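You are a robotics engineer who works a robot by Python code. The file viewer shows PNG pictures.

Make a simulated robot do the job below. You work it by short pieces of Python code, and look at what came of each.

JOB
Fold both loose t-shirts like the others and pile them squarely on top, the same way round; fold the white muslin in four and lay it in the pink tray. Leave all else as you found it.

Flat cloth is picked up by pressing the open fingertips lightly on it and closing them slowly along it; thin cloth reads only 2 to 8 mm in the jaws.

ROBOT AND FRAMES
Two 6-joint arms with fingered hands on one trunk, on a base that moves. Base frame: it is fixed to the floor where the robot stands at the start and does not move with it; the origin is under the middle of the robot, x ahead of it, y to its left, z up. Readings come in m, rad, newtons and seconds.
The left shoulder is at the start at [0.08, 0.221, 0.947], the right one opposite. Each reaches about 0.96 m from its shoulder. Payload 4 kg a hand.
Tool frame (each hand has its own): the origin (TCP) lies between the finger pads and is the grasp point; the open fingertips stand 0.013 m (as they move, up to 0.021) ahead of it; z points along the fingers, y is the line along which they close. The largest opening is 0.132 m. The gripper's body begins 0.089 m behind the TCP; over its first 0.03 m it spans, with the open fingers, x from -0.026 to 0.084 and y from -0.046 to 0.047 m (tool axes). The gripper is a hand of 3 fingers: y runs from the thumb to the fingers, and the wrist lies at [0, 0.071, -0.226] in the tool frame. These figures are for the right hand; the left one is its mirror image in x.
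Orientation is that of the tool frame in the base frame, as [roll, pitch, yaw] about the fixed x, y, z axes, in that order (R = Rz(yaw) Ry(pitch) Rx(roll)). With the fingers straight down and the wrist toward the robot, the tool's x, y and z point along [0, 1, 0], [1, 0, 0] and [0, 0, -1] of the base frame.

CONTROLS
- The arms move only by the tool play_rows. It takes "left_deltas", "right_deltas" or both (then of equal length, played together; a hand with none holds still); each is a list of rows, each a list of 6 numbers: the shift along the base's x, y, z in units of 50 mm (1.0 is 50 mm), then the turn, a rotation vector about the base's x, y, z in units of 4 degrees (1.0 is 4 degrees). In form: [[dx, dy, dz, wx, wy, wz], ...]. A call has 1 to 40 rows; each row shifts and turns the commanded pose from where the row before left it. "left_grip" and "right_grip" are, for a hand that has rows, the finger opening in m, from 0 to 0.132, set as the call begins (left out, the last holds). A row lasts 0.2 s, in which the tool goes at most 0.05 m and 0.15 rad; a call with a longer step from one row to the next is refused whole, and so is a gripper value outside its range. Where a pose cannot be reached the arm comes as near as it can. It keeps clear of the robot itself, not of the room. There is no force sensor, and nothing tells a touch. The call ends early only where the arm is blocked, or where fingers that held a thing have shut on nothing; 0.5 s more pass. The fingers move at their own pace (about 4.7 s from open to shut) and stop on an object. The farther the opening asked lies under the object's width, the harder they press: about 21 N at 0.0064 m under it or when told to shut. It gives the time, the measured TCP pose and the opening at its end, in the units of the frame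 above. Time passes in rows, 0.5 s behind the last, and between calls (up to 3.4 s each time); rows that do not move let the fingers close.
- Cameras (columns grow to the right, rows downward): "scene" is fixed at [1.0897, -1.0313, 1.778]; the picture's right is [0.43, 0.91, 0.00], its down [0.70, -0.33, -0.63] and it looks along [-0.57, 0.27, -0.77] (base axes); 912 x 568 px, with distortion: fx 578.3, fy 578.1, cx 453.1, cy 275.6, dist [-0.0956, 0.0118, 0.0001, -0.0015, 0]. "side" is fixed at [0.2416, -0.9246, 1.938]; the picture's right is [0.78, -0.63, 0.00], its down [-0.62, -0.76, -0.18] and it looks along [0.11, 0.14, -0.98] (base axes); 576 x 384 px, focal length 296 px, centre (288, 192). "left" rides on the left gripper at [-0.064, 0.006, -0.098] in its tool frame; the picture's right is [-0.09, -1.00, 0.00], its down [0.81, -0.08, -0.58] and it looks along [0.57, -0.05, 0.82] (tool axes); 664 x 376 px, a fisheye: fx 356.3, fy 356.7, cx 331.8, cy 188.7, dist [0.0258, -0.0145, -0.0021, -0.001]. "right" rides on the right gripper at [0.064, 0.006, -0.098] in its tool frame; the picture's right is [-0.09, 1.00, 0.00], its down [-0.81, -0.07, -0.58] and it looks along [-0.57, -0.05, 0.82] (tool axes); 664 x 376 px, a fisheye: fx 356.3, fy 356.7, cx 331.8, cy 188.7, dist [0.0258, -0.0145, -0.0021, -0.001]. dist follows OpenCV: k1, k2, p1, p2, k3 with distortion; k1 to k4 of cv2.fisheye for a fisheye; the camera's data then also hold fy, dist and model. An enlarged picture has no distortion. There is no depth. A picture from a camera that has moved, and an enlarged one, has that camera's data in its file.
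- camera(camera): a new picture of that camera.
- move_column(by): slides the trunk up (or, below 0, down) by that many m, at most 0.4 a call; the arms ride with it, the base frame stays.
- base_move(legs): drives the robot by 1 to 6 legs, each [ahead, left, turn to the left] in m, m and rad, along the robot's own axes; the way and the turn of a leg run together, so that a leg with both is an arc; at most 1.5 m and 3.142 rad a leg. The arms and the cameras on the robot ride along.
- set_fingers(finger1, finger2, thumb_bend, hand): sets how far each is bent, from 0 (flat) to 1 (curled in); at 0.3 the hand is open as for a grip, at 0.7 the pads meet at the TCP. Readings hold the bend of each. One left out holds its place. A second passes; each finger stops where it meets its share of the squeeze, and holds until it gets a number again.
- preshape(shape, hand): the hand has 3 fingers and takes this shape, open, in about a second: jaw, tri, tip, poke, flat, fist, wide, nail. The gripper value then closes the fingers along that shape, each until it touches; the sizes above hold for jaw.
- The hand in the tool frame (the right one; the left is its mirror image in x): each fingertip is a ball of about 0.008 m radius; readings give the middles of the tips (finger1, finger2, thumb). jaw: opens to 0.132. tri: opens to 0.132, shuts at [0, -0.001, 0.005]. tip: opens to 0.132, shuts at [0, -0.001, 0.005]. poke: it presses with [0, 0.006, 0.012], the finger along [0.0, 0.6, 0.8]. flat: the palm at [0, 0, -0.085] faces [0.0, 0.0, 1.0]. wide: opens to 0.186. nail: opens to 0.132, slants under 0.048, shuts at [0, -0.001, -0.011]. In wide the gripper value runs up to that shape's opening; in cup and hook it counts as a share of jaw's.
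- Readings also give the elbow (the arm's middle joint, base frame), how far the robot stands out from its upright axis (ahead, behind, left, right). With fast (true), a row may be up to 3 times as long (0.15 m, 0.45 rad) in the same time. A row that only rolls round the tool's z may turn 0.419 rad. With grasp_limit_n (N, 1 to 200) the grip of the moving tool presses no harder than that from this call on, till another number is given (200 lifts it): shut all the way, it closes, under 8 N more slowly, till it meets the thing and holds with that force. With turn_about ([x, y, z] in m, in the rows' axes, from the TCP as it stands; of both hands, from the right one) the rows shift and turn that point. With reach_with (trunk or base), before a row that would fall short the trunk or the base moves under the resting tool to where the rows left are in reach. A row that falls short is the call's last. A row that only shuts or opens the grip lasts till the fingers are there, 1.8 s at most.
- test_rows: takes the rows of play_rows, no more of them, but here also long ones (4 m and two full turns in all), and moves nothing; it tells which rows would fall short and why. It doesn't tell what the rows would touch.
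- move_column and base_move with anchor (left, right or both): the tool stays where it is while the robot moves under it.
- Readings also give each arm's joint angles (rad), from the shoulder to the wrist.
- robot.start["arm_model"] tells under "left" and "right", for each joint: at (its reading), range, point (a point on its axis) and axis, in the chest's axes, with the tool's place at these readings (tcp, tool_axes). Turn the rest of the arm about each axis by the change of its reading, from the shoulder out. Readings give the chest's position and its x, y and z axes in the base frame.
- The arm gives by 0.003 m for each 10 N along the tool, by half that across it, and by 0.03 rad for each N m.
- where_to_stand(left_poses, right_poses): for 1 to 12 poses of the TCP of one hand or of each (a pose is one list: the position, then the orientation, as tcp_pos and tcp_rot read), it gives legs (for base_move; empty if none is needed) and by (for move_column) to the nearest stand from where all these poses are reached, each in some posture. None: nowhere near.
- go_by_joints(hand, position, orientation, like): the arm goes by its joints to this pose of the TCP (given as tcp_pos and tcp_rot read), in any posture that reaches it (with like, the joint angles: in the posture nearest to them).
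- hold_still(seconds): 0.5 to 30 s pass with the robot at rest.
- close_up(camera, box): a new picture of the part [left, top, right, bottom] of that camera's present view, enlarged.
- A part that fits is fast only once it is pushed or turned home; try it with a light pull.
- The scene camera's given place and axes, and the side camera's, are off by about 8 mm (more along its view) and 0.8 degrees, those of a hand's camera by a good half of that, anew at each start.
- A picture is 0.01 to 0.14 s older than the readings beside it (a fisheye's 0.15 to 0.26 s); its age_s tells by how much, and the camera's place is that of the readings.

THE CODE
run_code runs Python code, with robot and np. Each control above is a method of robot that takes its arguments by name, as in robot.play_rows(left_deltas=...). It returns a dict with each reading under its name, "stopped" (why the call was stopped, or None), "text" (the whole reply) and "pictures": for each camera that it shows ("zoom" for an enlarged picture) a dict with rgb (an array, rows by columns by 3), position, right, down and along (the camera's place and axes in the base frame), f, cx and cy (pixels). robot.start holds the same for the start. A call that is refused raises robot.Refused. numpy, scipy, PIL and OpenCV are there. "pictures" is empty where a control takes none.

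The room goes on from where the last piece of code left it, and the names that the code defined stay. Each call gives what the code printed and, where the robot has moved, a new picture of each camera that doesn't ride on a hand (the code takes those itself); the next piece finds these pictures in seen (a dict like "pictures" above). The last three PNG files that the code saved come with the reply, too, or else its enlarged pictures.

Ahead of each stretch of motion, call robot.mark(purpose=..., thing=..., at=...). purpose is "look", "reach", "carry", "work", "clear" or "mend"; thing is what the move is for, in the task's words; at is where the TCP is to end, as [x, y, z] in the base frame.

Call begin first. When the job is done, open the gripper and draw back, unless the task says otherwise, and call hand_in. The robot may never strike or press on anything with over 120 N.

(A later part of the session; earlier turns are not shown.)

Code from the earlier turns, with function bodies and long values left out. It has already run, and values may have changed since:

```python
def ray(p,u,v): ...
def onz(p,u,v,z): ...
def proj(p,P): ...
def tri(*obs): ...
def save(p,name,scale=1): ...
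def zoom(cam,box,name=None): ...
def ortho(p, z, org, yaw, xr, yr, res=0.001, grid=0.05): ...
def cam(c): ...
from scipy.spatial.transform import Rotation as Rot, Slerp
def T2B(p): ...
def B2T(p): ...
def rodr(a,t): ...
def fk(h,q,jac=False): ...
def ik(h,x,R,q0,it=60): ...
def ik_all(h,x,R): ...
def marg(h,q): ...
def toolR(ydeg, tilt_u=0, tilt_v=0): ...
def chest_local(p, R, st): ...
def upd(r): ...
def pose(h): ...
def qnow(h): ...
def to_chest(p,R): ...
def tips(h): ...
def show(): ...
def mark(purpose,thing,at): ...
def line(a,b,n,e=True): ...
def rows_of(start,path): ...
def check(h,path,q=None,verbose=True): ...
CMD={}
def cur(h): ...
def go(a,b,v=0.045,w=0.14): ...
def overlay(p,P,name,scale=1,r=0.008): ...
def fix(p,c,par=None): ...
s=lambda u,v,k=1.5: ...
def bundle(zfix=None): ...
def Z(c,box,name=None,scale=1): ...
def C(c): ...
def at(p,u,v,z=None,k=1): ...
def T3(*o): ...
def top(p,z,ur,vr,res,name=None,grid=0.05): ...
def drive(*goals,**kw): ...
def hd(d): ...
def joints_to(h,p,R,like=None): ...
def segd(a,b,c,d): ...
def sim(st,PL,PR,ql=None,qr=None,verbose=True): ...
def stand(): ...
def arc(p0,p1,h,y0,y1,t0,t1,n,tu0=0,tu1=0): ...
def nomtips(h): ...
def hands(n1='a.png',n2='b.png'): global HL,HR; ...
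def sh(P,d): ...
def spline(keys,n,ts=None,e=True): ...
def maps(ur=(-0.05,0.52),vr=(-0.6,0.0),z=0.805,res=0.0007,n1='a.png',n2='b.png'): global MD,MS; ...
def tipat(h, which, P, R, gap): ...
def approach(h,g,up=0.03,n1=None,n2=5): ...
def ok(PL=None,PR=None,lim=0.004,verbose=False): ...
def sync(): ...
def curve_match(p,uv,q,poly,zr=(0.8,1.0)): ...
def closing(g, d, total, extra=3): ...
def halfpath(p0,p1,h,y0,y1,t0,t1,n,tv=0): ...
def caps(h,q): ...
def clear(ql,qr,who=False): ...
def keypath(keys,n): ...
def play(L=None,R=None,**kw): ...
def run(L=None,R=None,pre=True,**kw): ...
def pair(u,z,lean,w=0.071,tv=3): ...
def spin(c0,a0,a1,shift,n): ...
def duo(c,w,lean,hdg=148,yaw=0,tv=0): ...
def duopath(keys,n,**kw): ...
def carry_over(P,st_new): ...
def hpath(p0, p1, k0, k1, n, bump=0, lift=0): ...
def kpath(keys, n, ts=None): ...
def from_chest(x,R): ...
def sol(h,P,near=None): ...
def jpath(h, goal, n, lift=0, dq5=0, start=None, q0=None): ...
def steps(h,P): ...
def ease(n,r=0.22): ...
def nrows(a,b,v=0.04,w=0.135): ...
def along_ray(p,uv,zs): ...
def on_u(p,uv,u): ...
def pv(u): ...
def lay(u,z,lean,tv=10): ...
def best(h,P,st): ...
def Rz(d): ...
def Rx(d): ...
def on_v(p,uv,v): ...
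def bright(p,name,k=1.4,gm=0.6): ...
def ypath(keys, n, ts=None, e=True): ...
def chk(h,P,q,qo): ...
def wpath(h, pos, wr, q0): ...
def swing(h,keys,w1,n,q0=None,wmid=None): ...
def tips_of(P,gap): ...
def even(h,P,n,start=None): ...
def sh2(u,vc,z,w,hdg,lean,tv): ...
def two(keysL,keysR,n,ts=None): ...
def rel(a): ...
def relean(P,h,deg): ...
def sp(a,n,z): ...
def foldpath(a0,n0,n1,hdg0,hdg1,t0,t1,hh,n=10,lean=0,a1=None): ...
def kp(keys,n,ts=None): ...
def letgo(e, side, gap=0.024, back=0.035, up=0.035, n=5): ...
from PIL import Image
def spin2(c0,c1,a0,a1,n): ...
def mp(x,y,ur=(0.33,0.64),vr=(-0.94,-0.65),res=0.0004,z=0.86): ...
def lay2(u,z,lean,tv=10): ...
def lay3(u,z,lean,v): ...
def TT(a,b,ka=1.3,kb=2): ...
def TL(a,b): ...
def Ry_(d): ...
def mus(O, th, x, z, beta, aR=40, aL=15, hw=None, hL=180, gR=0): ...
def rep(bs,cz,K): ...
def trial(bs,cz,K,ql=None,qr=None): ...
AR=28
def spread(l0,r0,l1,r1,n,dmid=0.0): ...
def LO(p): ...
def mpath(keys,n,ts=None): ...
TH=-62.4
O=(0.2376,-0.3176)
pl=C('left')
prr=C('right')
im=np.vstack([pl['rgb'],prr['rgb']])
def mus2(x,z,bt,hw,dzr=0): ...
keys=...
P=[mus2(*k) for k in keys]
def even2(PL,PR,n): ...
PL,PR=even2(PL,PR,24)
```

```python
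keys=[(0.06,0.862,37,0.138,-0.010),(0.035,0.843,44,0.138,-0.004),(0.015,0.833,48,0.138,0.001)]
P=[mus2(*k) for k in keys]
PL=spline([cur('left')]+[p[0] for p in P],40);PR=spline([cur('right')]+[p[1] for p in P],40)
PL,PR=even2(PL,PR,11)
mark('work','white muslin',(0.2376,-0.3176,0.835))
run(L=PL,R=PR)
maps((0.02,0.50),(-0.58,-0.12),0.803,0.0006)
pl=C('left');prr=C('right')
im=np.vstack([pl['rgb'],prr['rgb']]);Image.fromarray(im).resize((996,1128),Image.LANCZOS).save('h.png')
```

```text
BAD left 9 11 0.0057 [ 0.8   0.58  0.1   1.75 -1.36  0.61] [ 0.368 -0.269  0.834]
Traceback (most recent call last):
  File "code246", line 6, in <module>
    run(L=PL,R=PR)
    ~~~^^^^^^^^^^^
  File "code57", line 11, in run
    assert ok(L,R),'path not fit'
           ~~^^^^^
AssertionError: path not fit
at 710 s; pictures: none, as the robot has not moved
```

```python
keys=[(0.06,0.862,36,0.138,-0.010),(0.035,0.843,40,0.138,-0.003),(0.015,0.832,41,0.138,0.003)]
P=[mus2(*k) for k in keys]
P[-1]=(P[-1][0],mus2(0.015,0.832,47,0.138,0.003)[1])
PL=spline([cur('left')]+[p[0] for p in P],40);PR=spline([cur('right')]+[p[1] for p in P],40)
PL,PR=even2(PL,PR,11)
run(L=PL,R=PR)
maps((0.02,0.50),(-0.58,-0.12),0.803,0.0006)
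pl=C('left');prr=C('right')
im=np.vstack([pl['rgb'],prr['rgb']]);Image.fromarray(im).resize((996,1128),Image.LANCZOS).save('h.png')
```

```text
t 714.9 stopped None base [-0.342 -0.362] -29.5 chest z 1.52
  left [ 0.3662 -0.2685  0.8321] y [-0.36  0.67 -0.65] z [ 0.38 -0.54 -0.76] gap 0.0 q [ 0.78  0.37  0.59  1.61 -1.24  0.92] tipz [0.8258 0.823  0.8299]
  right [ 0.124  -0.3961  0.8348] y [ 0.32 -0.61  0.73] z [ 0.94  0.11 -0.32] gap 0.0 q [-0.91  0.03  1.07  0.61 -0.43  0.22] tipz [0.8406 0.8267 0.8309]
at 715 s; pictures: scene, side, a.png, b.png, h.png
```

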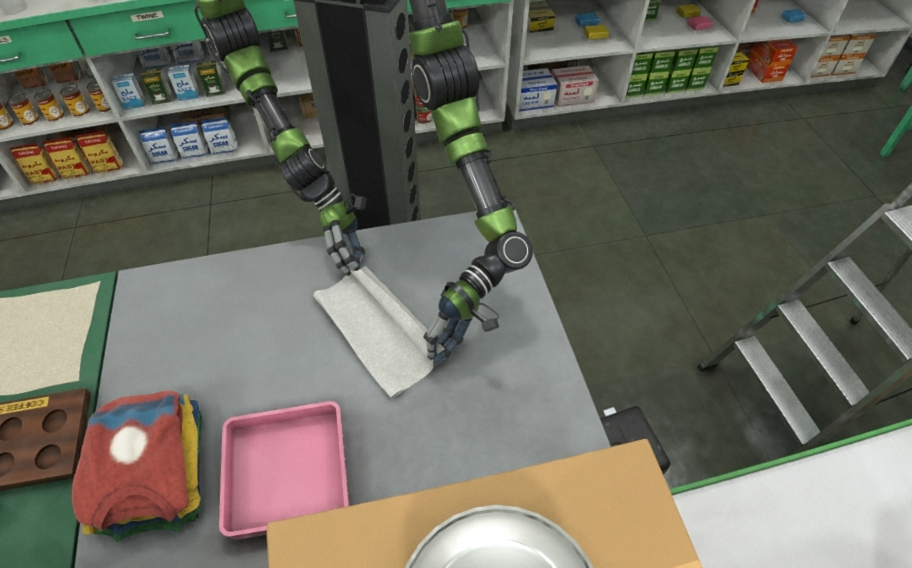

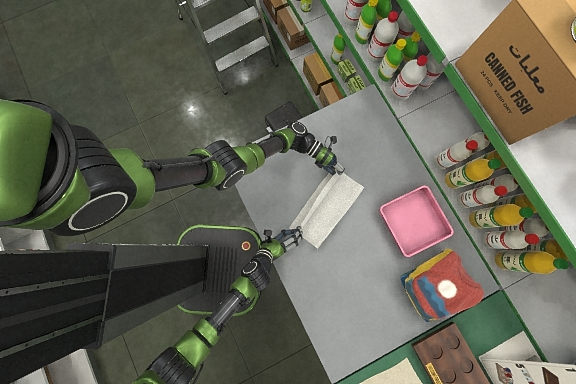

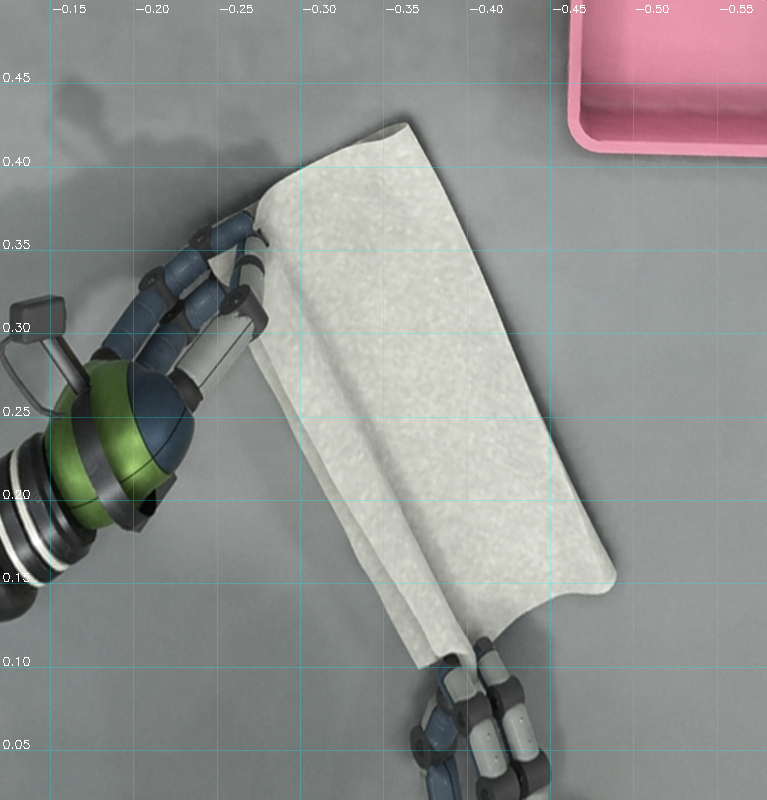

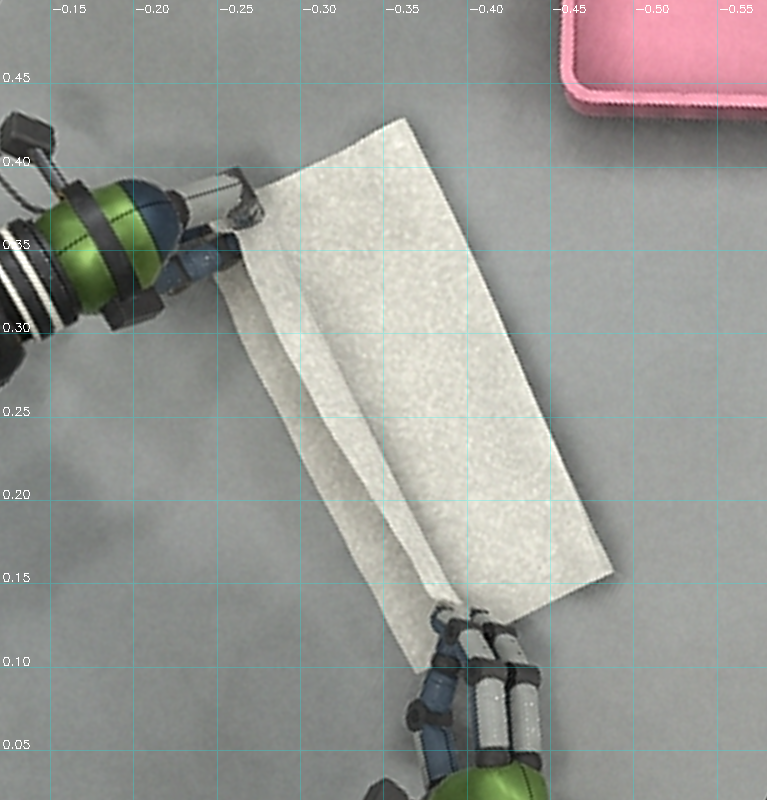

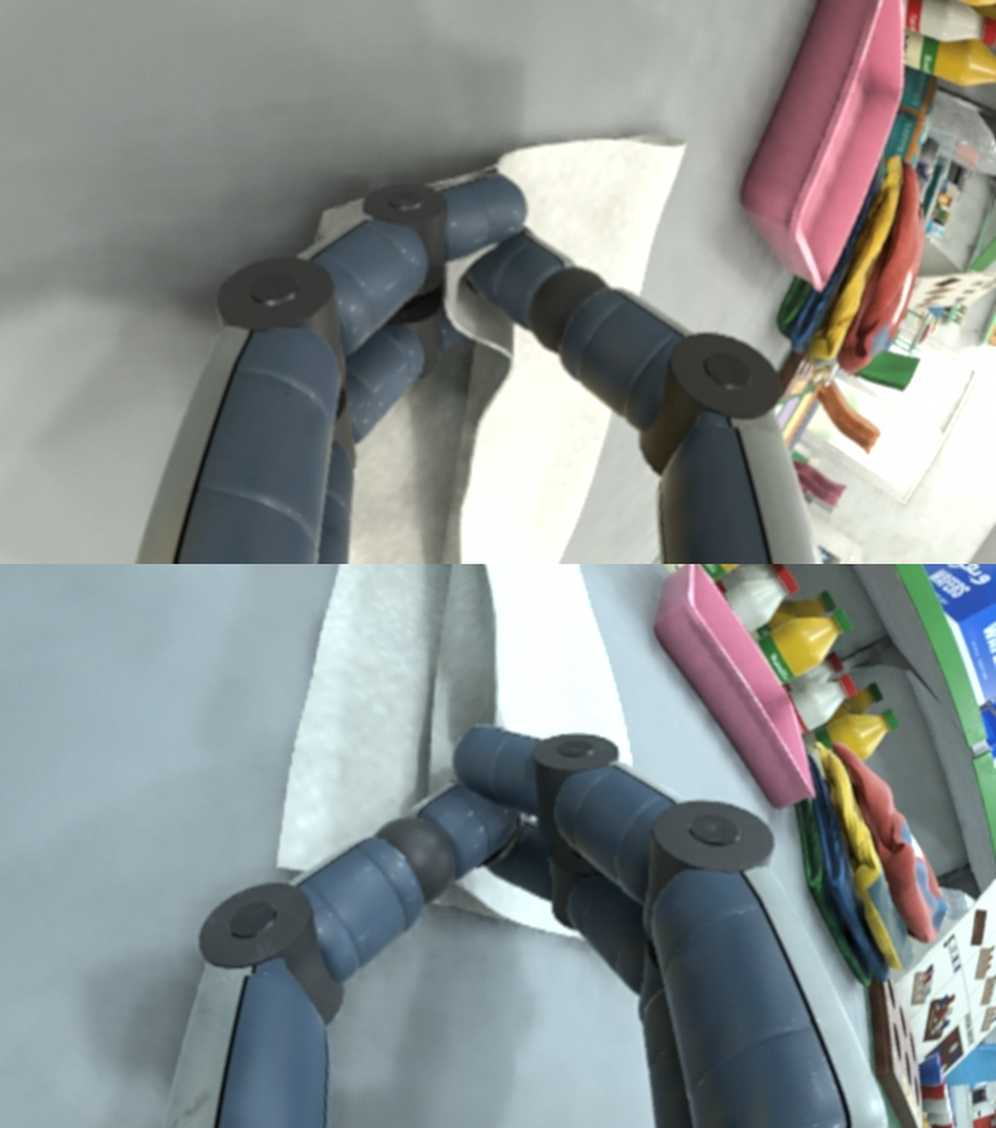

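```python
Q=Rz(TH);xp=Q[:,0];yp=Q[:,1];up=np.array([0,0,1.])
mark('clear','white muslin',(0.22,-0.33,0.96))
e=cur('left');y=e[1][:,1]
PL=[sh(e,-y*min(0.009,0.003*(i+1))-xp*0.001*(i+1)) for i in range(4)]
m=PL[-1]
endL=(m[0]-xp*0.03+yp*0.0+up*0.12,Rz(TH)@Ry_(-22)@toolR(180))
PL+=spline([m,(m[0]-xp*0.017+yp*0.004+up*0.006,Rz(TH)@Ry_(-37)@Rx(5)@toolR(180)),(m[0]-xp*0.032+yp*0.004+up*0.04,Rz(TH)@Ry_(-32)@Rx(3)@toolR(180)),endL],12)
e=cur('right');y=e[1][:,1]
PR=[sh(e,y*min(0.009,0.003*(i+1))-xp*0.0015*(i+1)) for i in range(4)]
m=PR[-1]
endR=(m[0]-xp*0.0-yp*0.03+up*0.12,Rz(TH)@Ry_(-35)@Rx(50)@toolR(0))
PR+=spline([m,sh(m,-xp*0.010-yp*0.018+up*0.003),sh(m,-xp*0.014-yp*0.035+up*0.035),endR],12)
print(steps('left',PL),steps('right',PR),ok(PL,PR,verbose=True))
run(L=PL,R=PR,lg=0.024,rg=0.024)
maps((0.02,0.50),(-0.58,-0.12),0.803,0.0006)
```

```text
left [ 0.74  0.2   0.58  1.05 -1.36  0.9 ] [ 0.8   0.38  1.42  1.61 -1.22  1.75]
right [-0.95 -0.15  1.08  0.36 -1.02  0.24] [-0.9   0.03  1.74  0.6  -0.43  0.82]
clear 0.149
(np.float64(0.026), np.float64(0.056)) (np.float64(0.028), np.float64(0.09)) True
t 719.6 stopped None base [-0.342 -0.362] -29.5 chest z 1.52
  left [ 0.3546 -0.2442  0.9568] y [-0.43  0.82 -0.37] z [ 0.17 -0.33 -0.93] gap 0.0241 q [ 0.74  0.2   1.42  1.06 -1.36  1.74] tipz [0.9442 0.9432 0.9615]
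  right [ 0.0953 -0.4102  0.9617] y [ 0.38 -0.73  0.57] z [ 0.85  0.03 -0.53] gap 0.0234 q [-0.9  -0.12  1.74  0.36 -1.02  0.82] tipz [0.978  0.9635 0.9477]
at 720 s; pictures: scene, side, a.png, b.png
```

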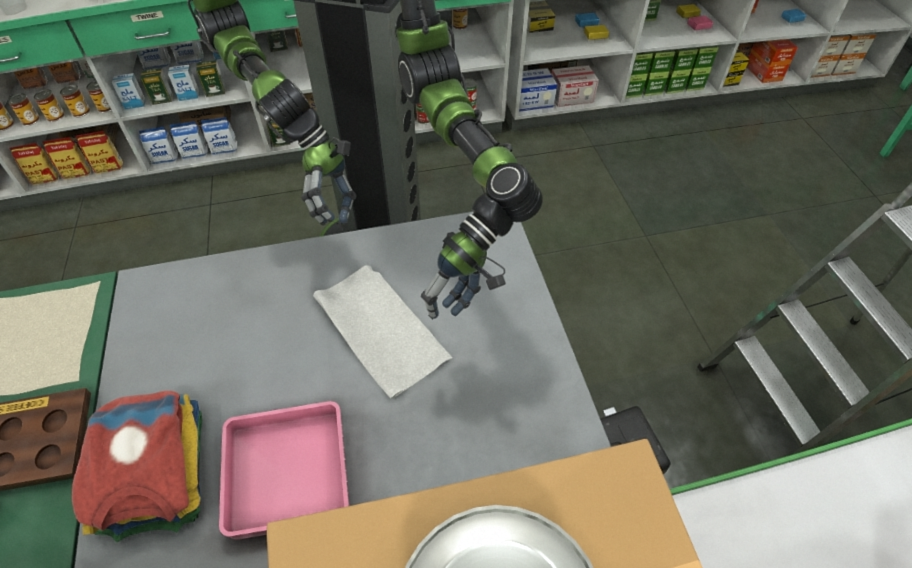

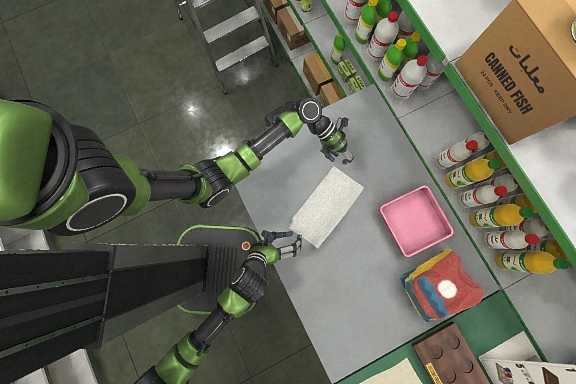

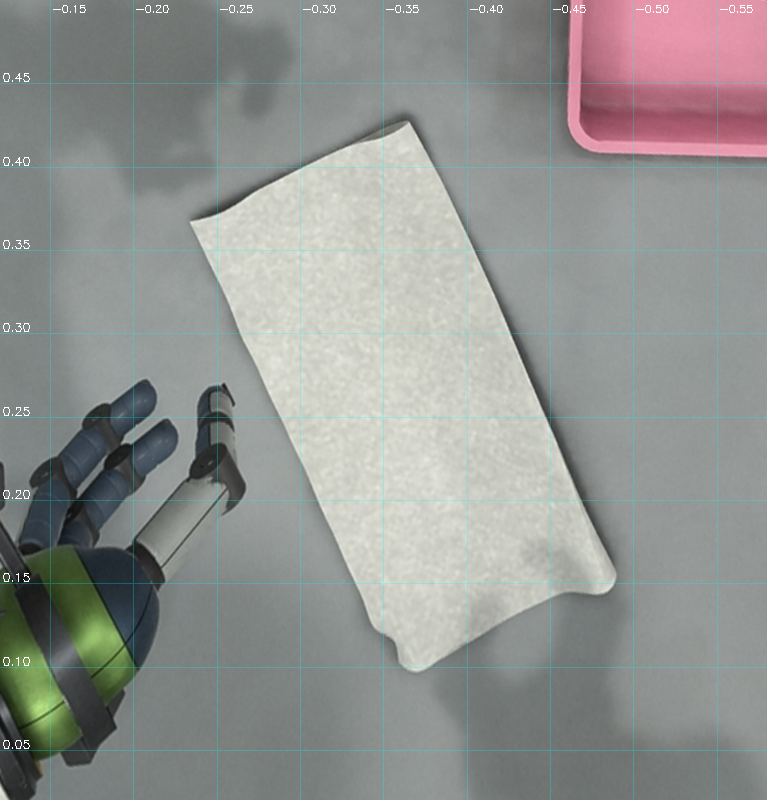

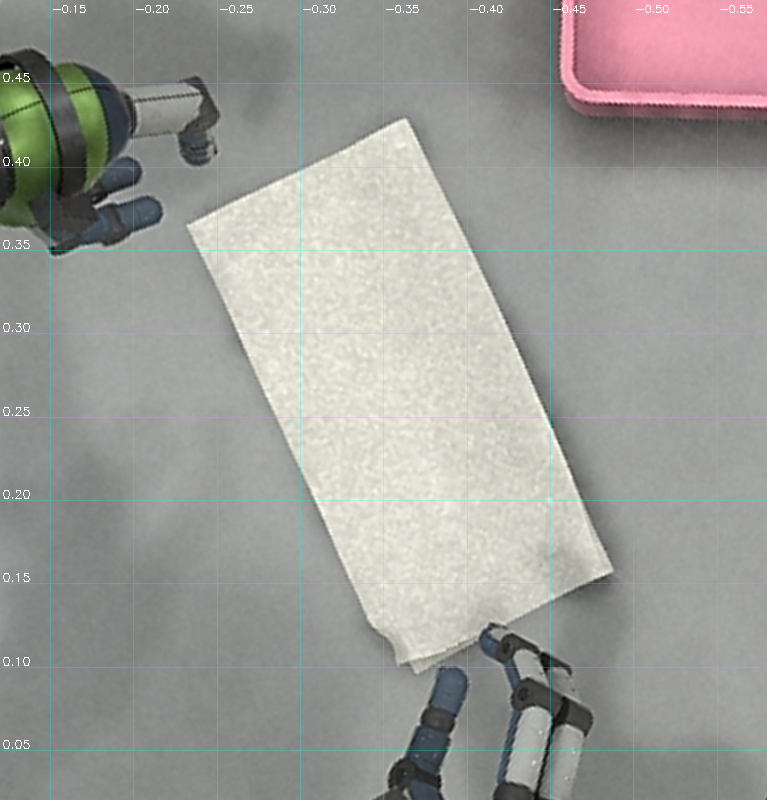

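```python
maps((0.39,0.67),(-0.70,-0.42),0.804,0.0004)
ps=Z('scene',[295,250,400,325],'z1.png',1.1)
B2=(-0.43,-0.60,17);cz=1.39
cE=np.array([0.1285,-0.425,0])+hd(25)*0.011
G=duo((cE[0],cE[1],0.8155),0.056,0,142,25,3)
K=[G,duo((0.17,-0.41,0.95),0.057,10,142,24,6),duo((0.22,-0.40,1.145),0.057,20,142,17,8)]
sim((*B2,cz),[k[0] for k in K],[k[1] for k in K],np.array([-0.2,0.3,1.4,0.4,-1.2,2.6]),np.array([-0.2,0.3,1.4,0.4,-1.2,2.6]))
def tr(u,z,lean,v=-0.56,w=0.057,tv=8): return duo((u,v,z),w,lean,142,0,tv)
K=[tr(0.43,1.14,25),tr(0.44,1.08,25),tr(0.53,1.02,32),tr(0.615,0.945,40),tr(0.612,0.922,40),tr(0.55,0.885,34),tr(0.48,0.84,25)]
for b3 in ((-0.31,-0.56,0,1.39),(-0.31,-0.56,0,1.35),(-0.27,-0.52,-3,1.39)):
    print(b3);sim(b3,[k[0] for k in K],[k[1] for k in K],np.array([-0.2,0.3,1.4,0.4,-1.2,2.6]),np.array([-0.2,0.3,1.4,0.4,-1.2,2.6]))
```

```text
left err 0.000 qmin [-0.25  0.22  1.48  0.25 -1.42  2.77] qmax [-0.19  0.56  1.87  0.35 -1.01  2.83] elbow z 1.03
  right err 0.000 qmin [-0.22  0.3   1.37  0.35 -1.42  2.48] qmax [-0.19  0.56  1.87  0.47 -1.08  2.77] elbow z 1.04
  clear [0.032 0.046 0.05 ]
(-0.31, -0.56, 0, 1.39)
  left err 0.625 qmin [-0.18  0.56  0.1   0.37 -1.23 -3.  ] qmax [ 0.01  1.08  1.69  2.12 -0.34  2.68] elbow z 1.09
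  right err 0.631 qmin [-0.17  0.56  0.11  0.37 -1.23 -3.  ] qmax [ 0.01  1.08  1.69  2.11 -0.34  2.68] elbow z 1.09
  clear [ 0.05   0.05   0.05   0.067  0.069  0.07  -0.042]
(-0.31, -0.56, 0, 1.35)
  left err 0.456 qmin [-0.18  0.61  0.11  0.36 -1.31 -3.  ] qmax [-0.08  1.1   1.71  1.99 -0.35  2.71] elbow z 1.07
  right err 0.457 qmin [-0.17  0.61  0.11  0.36 -1.31 -3.  ] qmax [-0.08  1.09  1.71  1.99 -0.35  2.71] elbow z 1.07
  clear [ 0.05   0.05   0.05   0.051  0.058 -0.034 -0.042]
(-0.27, -0.52, -3, 1.39)
  left err 0.000 qmin [-0.22  0.43  0.59  0.27 -1.29  1.29] qmax [-0.16  0.79  1.86  1.49 -0.28  2.77] elbow z 1.07
  right err 0.000 qmin [-0.16  0.47  0.36  0.42 -1.31  0.98] qmax [-0.14  0.91  1.82  1.76 -0.4   2.66] elbow z 1.07
  clear [0.05 0.05 0.05 0.05 0.05 0.05 0.05]
at 720 s; pictures: a.png, b.png, z1.png
```

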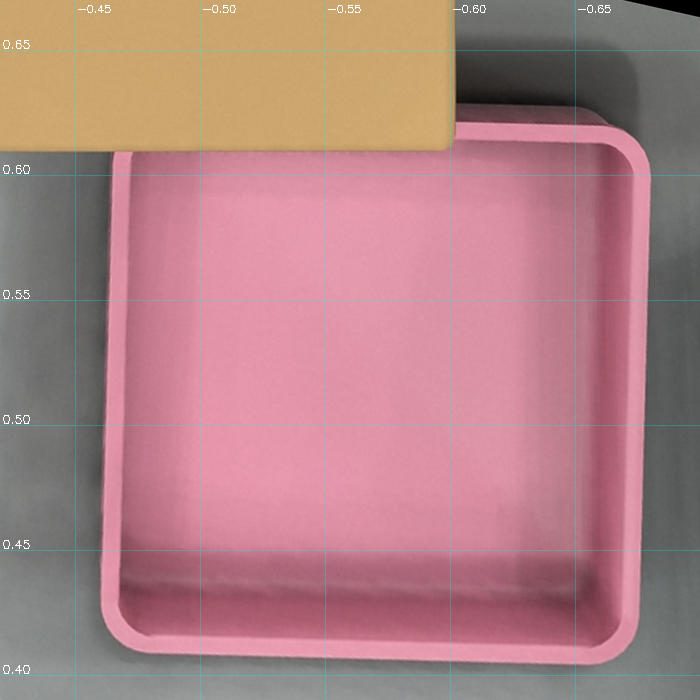

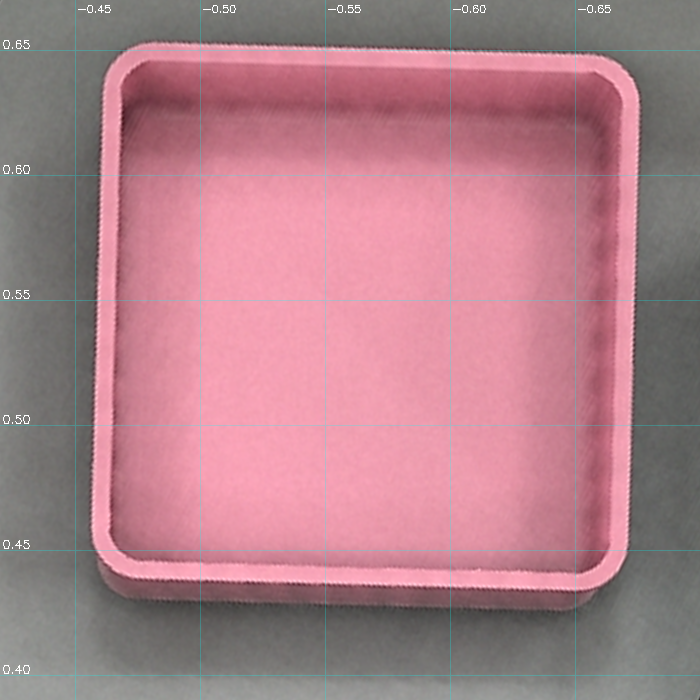

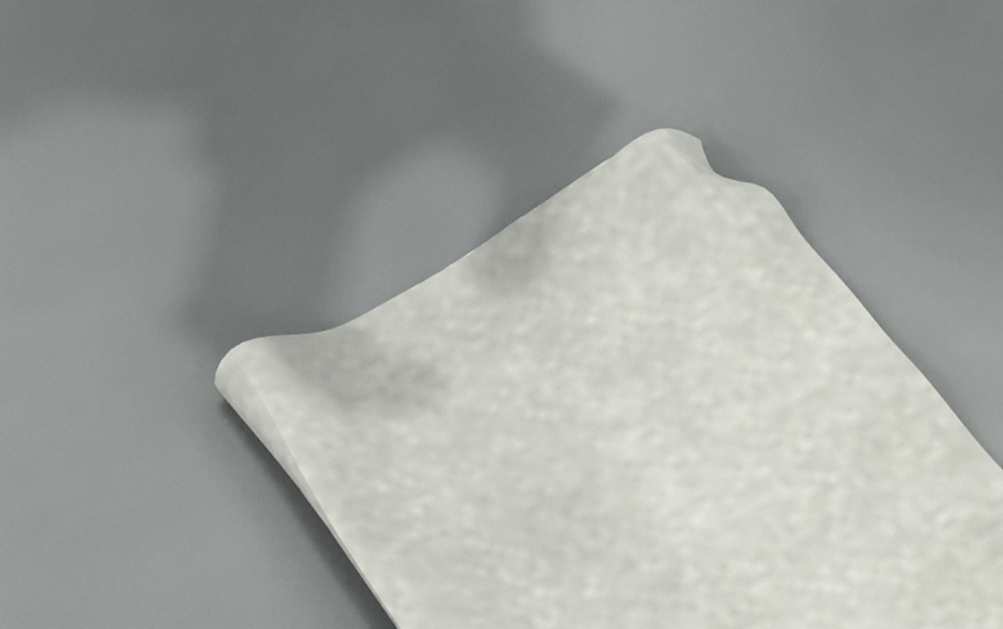

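```python
K=[tr(0.43,1.14,25,-0.564),tr(0.44,1.08,25,-0.564),tr(0.53,1.02,32,-0.564),tr(0.615,0.945,38,-0.564),tr(0.612,0.922,38,-0.564),tr(0.55,0.885,32,-0.564),tr(0.48,0.84,25,-0.564)]
b3=(-0.255,-0.50,-5,1.39);sim(b3,[k[0] for k in K],[k[1] for k in K],np.array([-0.2,0.3,1.4,0.4,-1.2,2.6]),np.array([-0.2,0.3,1.4,0.4,-1.2,2.6]))
dz=stand()[3]-1.39
U=duo((cE[0],cE[1],0.885+dz),0.066,4,140,22,5)
gl=carry_over(U[0],(*B2,stand()[3]));gr=carry_over(U[1],(*B2,stand()[3]))
PL=even('left',jpath('left',gl,30,lift=0.01),24);PR=even('right',jpath('right',gr,30,lift=0.01),24)
print(steps('left',PL),steps('right',PR),ok(PL,PR,verbose=True))
print(np.round([np.r_[x[0],y[0]] for x,y in zip(PL,PR)][::3],3))
```

```text
left err 0.000 qmin [-0.24  0.38  0.76  0.22 -1.3   1.75] qmax [-0.16  0.71  1.92  1.06 -0.28  2.81] elbow z 1.06
  right err 0.000 qmin [-0.16  0.44  0.52  0.45 -1.33  1.28] qmax [-0.14  0.83  1.86  1.47 -0.44  2.64] elbow z 1.07
  clear [0.05 0.05 0.05 0.05 0.05 0.05 0.05]
left [-0.2   0.19  1.42  0.33 -1.36  1.75] [ 0.73  0.21  1.7   1.05 -1.15  2.73]
right [-0.89 -0.12  1.62  0.37 -1.2   0.83] [-0.2   0.25  1.74  0.47 -1.02  2.54]
clear 0.06
(np.float64(0.02), np.float64(0.031)) (np.float64(0.019), np.float64(0.114)) True
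[[ 0.354 -0.246  0.958  0.098 -0.412  0.962]
 [ 0.349 -0.279  0.962  0.113 -0.442  0.965]
 [ 0.337 -0.335  0.97   0.133 -0.494  0.969]
 [ 0.32  -0.391  0.979  0.144 -0.545  0.975]
 [ 0.298 -0.445  0.988  0.15  -0.592  0.981]
 [ 0.271 -0.497  0.997  0.152 -0.635  0.989]
 [ 0.24  -0.547  1.006  0.152 -0.675  1.   ]
 [ 0.214 -0.582  1.013  0.153 -0.704  1.012]]
at 720 s; pictures: none, as the robot has not moved
```

```python
mark('reach','white muslin',(cE[0],cE[1],0.8155))
run(L=PL,R=PR,lg=0.026,rg=0.026)
drive(B2)
r=upd(robot.move_column(by=-dz));CMD.clear();show()
pl=C('left');prr=C('right')
im=np.vstack([pl['rgb'],prr['rgb']]);Image.fromarray(im).resize((1328,1504),Image.LANCZOS).save('h.png')
```

```text
t 725.4 stopped None base [-0.342 -0.362] -29.5 chest z 1.52
  left [ 0.2072 -0.5916  1.0144] y [-0.43  0.9  -0.1 ] z [ 0.02 -0.1  -0.99] gap 0.0255 q [-0.21  0.19  1.71  0.32 -1.16  2.74] tipz [1.0077 1.0068 1.0124]
  right [ 0.152  -0.7106  1.0145] y [-0.96 -0.26 -0.11] z [ 0.1   0.05 -0.99] gap 0.0248 q [-0.2   0.24  1.63  0.46 -1.21  2.55] tipz [1.0065 1.0078 1.0115]
t 728.5 stopped None base [-0.435 -0.601] 16.8 chest z 1.52
  left [ 0.1129 -0.3637  1.0146] y [-0.95  0.3  -0.11] z [ 0.1  -0.05 -0.99] gap 0.0255 q [-0.21  0.18  1.72  0.32 -1.16  2.74] tipz [1.0079 1.0068 1.0127]
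  right [ 0.1617 -0.4859  1.0149] y [-0.47 -0.88 -0.11] z [ 0.03  0.11 -0.99] gap 0.0248 q [-0.2   0.25  1.63  0.46 -1.21  2.55] tipz [1.0069 1.0081 1.0119]
t 730.5 stopped None base [-0.435 -0.601] 16.8 chest z 1.3894
  left [ 0.1137 -0.3635  0.8847] y [-0.95  0.3  -0.11] z [ 0.1  -0.05 -0.99] gap 0.0255 q [-0.21  0.18  1.72  0.32 -1.16  2.74] tipz [0.8779 0.8769 0.8828]
  right [ 0.1618 -0.4849  0.8851] y [-0.47 -0.88 -0.11] z [ 0.03  0.11 -0.99] gap 0.0248 q [-0.2   0.25  1.64  0.46 -1.21  2.55] tipz [0.8771 0.8783 0.8821]
at 730 s; pictures: scene, side, h.png
```

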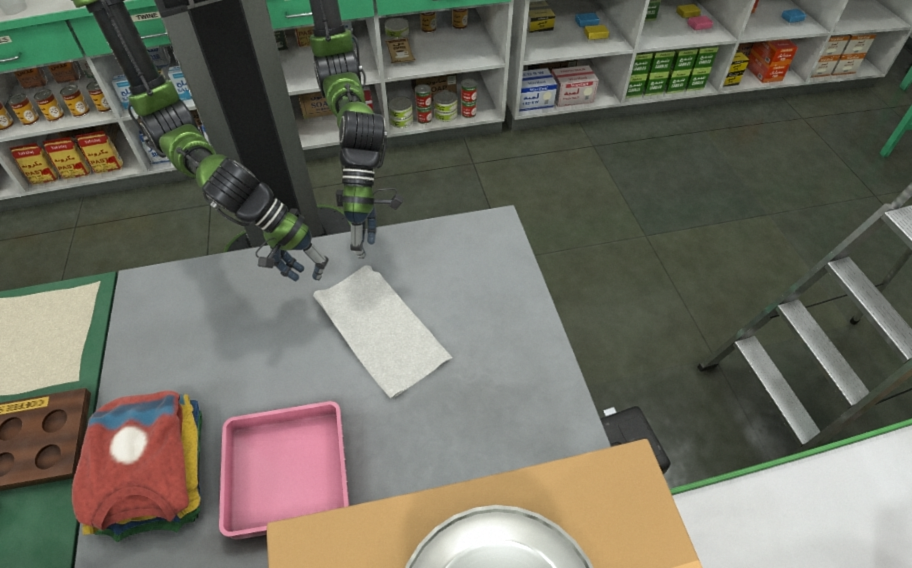

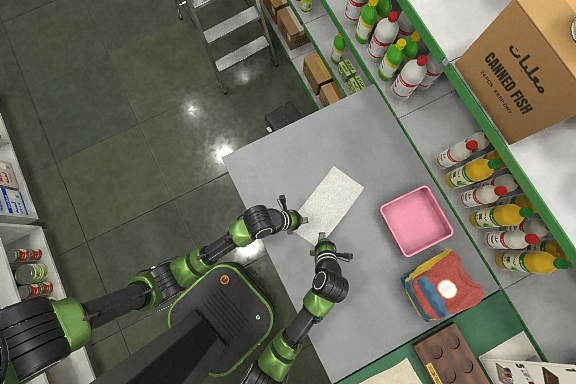

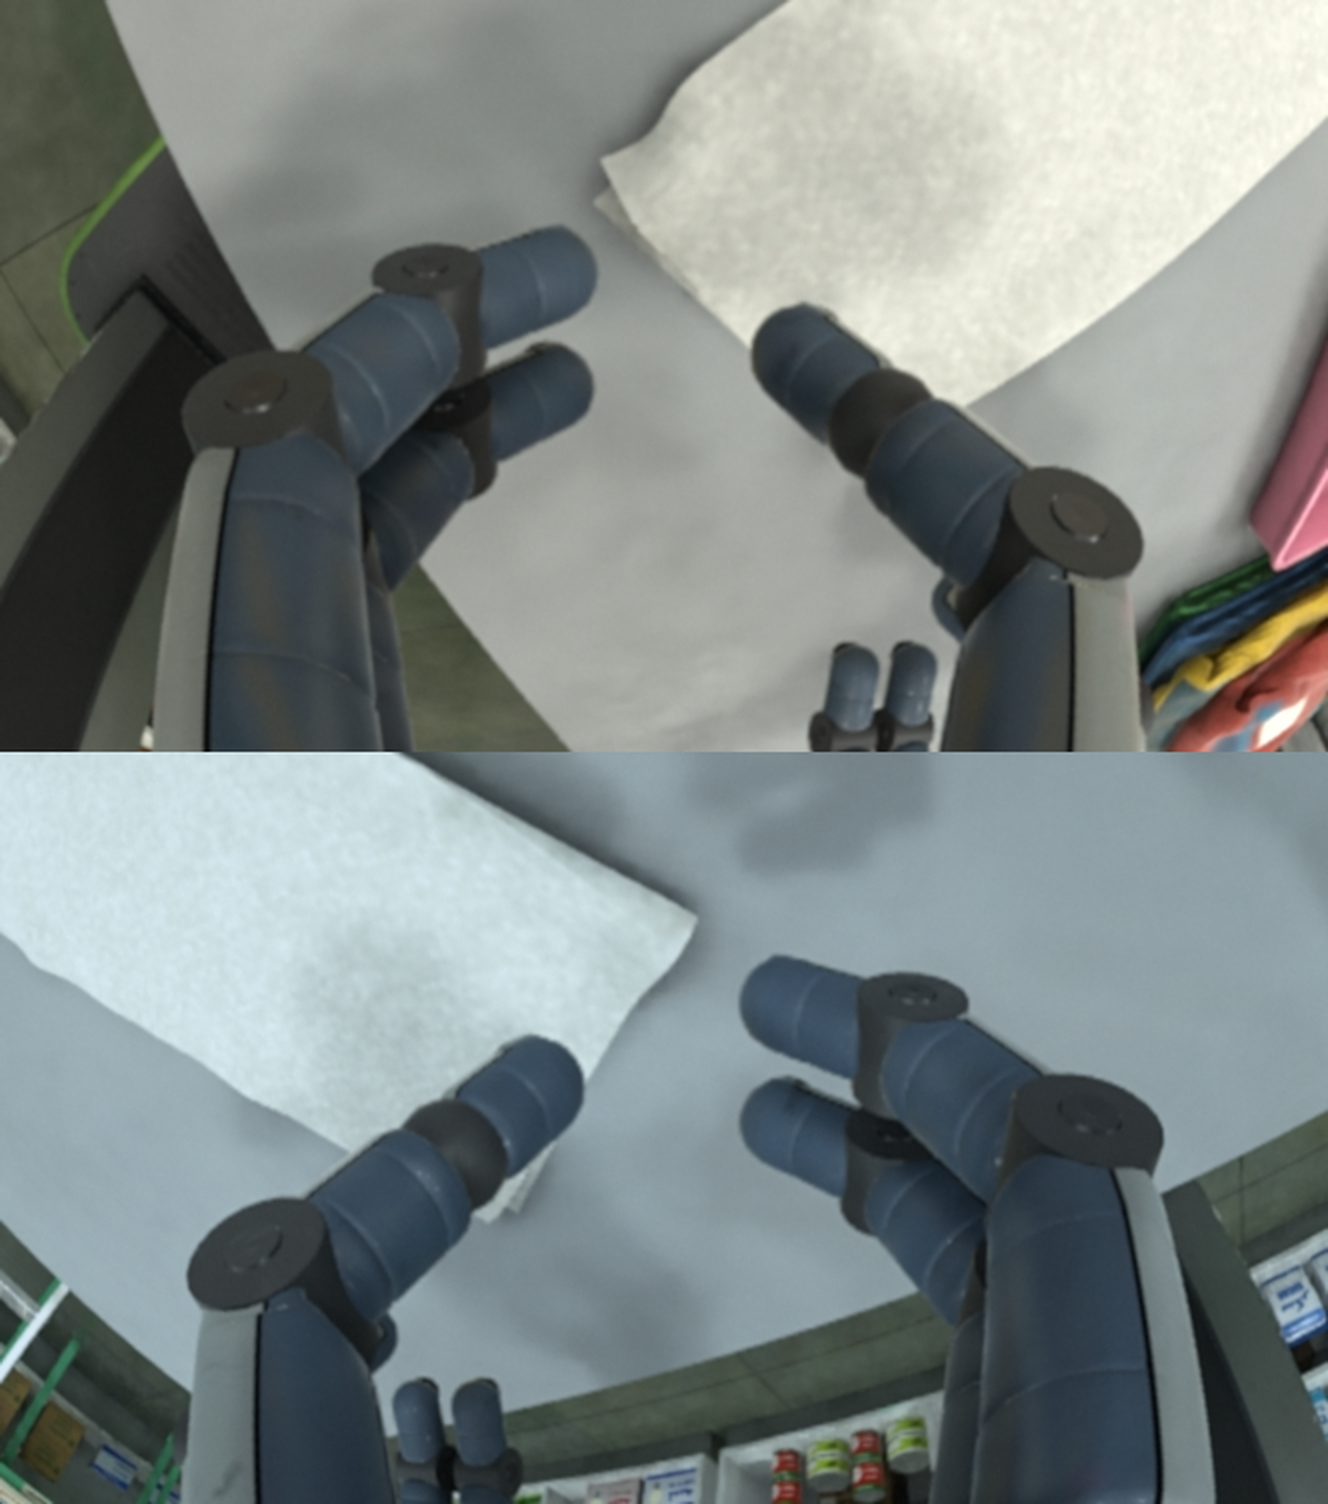

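```python
print('bottom L',at(pl,594,204,0.801,2),at(prr,518,1213-752,0.801,2))
print('top L',T3((pl,*s(601,158,2)),(prr,*s(488,1222-752,2))),at(pl,601,158,0.804,2))
print('fold R',at(prr,697,918-752,0.808,2),T3((prr,*s(697,918-752,2)),(ps,*s(216,383,1.1))))
print('near edge',at(pl,700,305,0.802,2),at(pl,750,355,0.802,2),at(prr,620,1030-752,0.803,2))
print('fold line',at(prr,560,843-752,0.803,2),at(prr,420,763-752,0.803,2),'free edge',at(pl,690,75,0.804,2),at(pl,780,5,0.803,2))
```

```text
bottom L [ 0.1002 -0.3675  0.801 ] [ 0.1015 -0.3706  0.801 ]
top L (array([ 0.1043, -0.356 ,  0.8005]), 0.0012) [ 0.1056 -0.3543  0.804 ]
fold R [ 0.1625 -0.4862  0.808 ] (array([ 0.1639, -0.4876,  0.8131]), 0.0001)
near edge [ 0.1217 -0.4062  0.802 ] [ 0.1334 -0.4283  0.802 ] [ 0.144  -0.4481  0.803 ]
fold line [ 0.197  -0.4666  0.803 ] [ 0.2363 -0.4494  0.803 ] free edge [ 0.1325 -0.3386  0.804 ] [ 0.1582 -0.3259  0.803 ]
at 730 s; pictures: none, as the robot has not moved
```

```python
YS=26.5
RLm=Rz(YS)@toolR(140,0,-2);RRm=Rz(YS)@toolR(-140,0,2)
gl=tipat('left','thumb',(0.1306,-0.373,0.8105),RLm,0.021);gr=tipat('right','thumb',(0.1742,-0.460,0.8105),RRm,0.021)
gl[0][2]=0.8142;gr[0][2]=0.8138
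print(np.round(gl[0],4),np.round(gr[0],4),best('left',gl,stand()))
PL=even('left',spline([cur('left'),sh(gl,(0,0,0.025)),gl],20),10);PR=even('right',spline([cur('right'),sh(gr,(0,0,0.025)),gr],20),10)
run(L=PL,R=PR,lg=0.021,rg=0.021)
print(np.round(tips('left'),4),np.round(tips('right'),4))
pl=Z('left',[230,60,450,260]);prr=Z('right',[220,60,440,260])
Image.fromarray(np.hstack([pl['rgb'],prr['rgb']])).save('h.png')
```

```text
[ 0.1116 -0.3683  0.8142] [ 0.1665 -0.478   0.8138] (array([-0.25,  0.22,  1.47,  0.24, -1.01,  2.81]), np.float64(0.19))
t 732.7 stopped None base [-0.435 -0.601] 16.8 chest z 1.3901
  left [ 0.111  -0.3683  0.8157] y [-0.97  0.24 -0.02] z [ 0.02 -0.03 -1.  ] gap 0.0213 q [-0.24  0.2   1.51  0.24 -1.03  2.81] tipz [0.81   0.8103 0.8127]
  right [ 0.1662 -0.4785  0.8148] y [-0.4  -0.92 -0.02] z [-0.01  0.03 -1.  ] gap 0.0224 q [-0.22  0.3   1.36  0.48 -1.12  2.41] tipz [0.8089 0.8099 0.8119]
[[ 0.0967 -0.353   0.81  ]
 [ 0.0894 -0.3753  0.8103]
 [ 0.1307 -0.373   0.8127]] [[ 0.1686 -0.5003  0.8089]
 [ 0.148  -0.4899  0.8099]
 [ 0.1745 -0.4602  0.8119]]
at 733 s; pictures: scene, side, h.png
```

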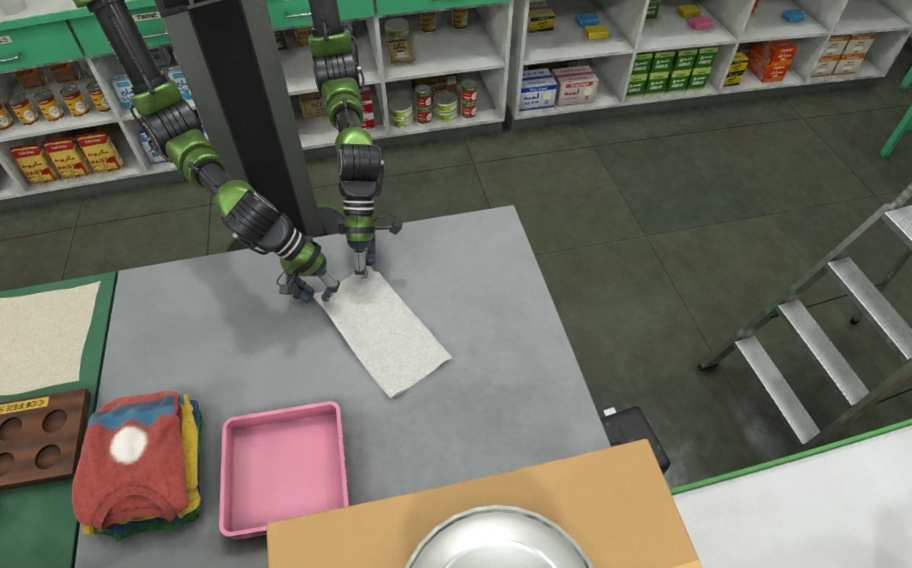

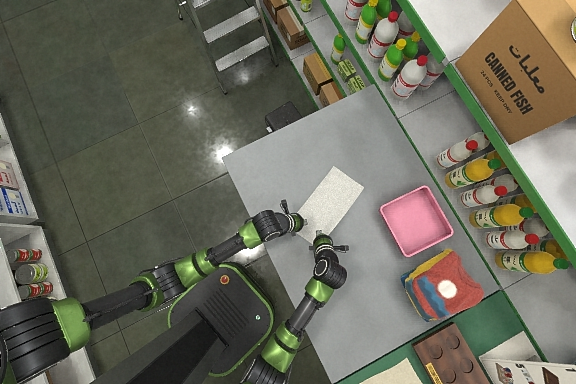

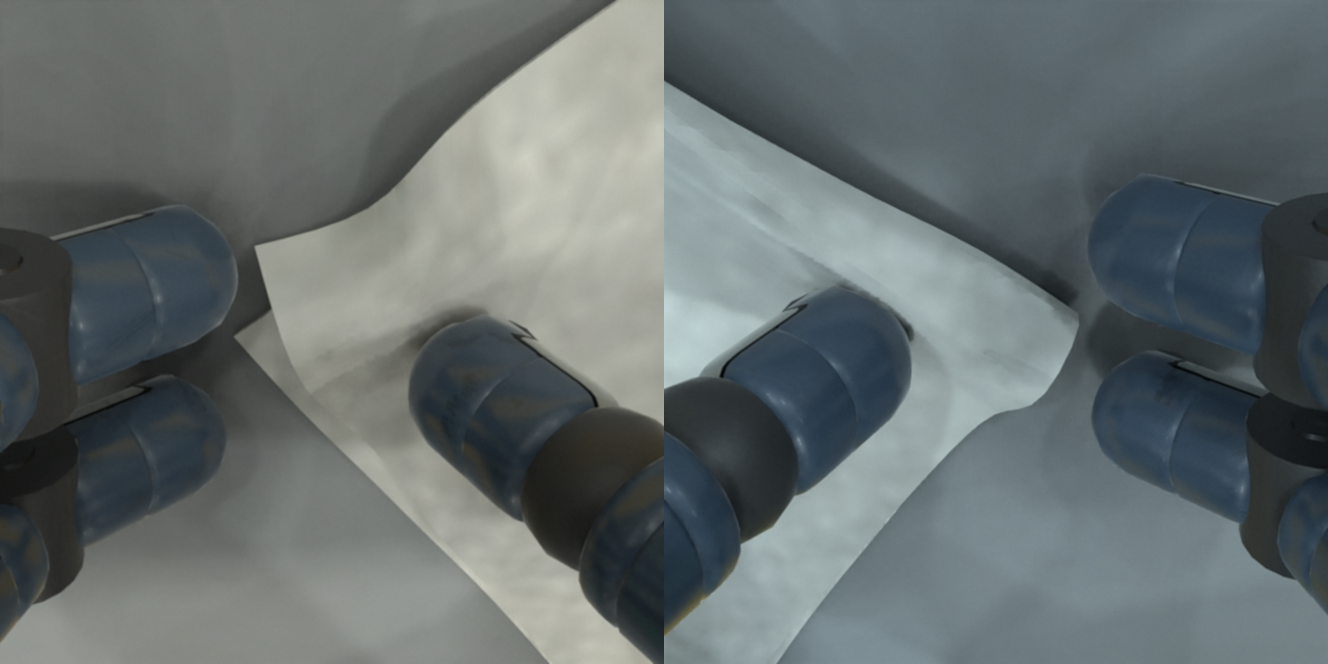

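```python
g1=(gl[0]+[0,0,-0.0003],Rz(YS)@toolR(140,-2,0));g2=(gr[0]+[0,0,0],Rz(YS)@toolR(-140,-2,0))
dl=-hd(YS+140);dr=-hd(YS-140)
PL=closing(g1,dl,0.009,4);PR=closing(g2,dr,0.009,4)
run(L=PL,R=PR,lg=0,rg=0)
pl=Z('left',[230,60,450,260]);prr=Z('right',[220,60,440,260])
im1=np.hstack([pl['rgb'],prr['rgb']])
mark('work','white muslin',(0.48,-0.564,0.84))
cM=(PL[-1][0]+PR[-1][0])/2;wM=np.linalg.norm(PL[-1][0]-PR[-1][0])/2;print(cM,wM)
KL,KR=duopath([(PL[-1],PR[-1]),duo(cM+[0.002,0.001,0.02],wM,2,140,YS,2),duo(cM+hd(YS)*0.02+[0,0,0.06],wM+0.001,6,140,YS,4)],7)
run(L=KL,R=KR)
pl=Z('left',[180,20,500,300]);prr=Z('right',[170,20,490,300])
Image.fromarray(np.vstack([im1,np.hstack([pl['rgb'],prr['rgb']])])).save('h.png')
ps=Z('scene',[280,220,460,410],'z1.png',1.2)
```

```text
clear 0.019
t 734.7 stopped None base [-0.435 -0.601] 16.8 chest z 1.3899
  left [ 0.1204 -0.3709  0.8159] y [-0.97  0.24  0.03] z [-0.03 -0.02 -1.  ] gap 0.0 q [-0.26  0.26  1.45  0.22 -1.06  2.83] tipz [0.8094 0.8099 0.8105]
  right [ 0.17   -0.4698  0.8154] y [-0.4  -0.92  0.03] z [-0.03 -0.01 -1.  ] gap 0.0 q [-0.24  0.35  1.31  0.43 -1.13  2.44] tipz [0.8109 0.8097 0.8111]
[ 0.14520163 -0.42008898  0.81385   ] 0.05554508170778716
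clear 0.02
t 736.9 stopped None base [-0.435 -0.601] 16.8 chest z 1.3899
  left [ 0.1372 -0.3616  0.8741] y [-0.96  0.24 -0.12] z [ 0.12 -0.02 -0.99] gap 0.0 q [-0.23  0.22  1.63  0.24 -1.06  2.81] tipz [0.8685 0.8711 0.8715]
  right [ 0.1877 -0.4621  0.8739] y [-0.39 -0.91 -0.12] z [ 0.06  0.1  -0.99] gap 0.0 q [-0.21  0.33  1.48  0.5  -1.15  2.43] tipz [0.8691 0.8672 0.8704]
at 737 s; pictures: scene, side, h.png, z1.png
```

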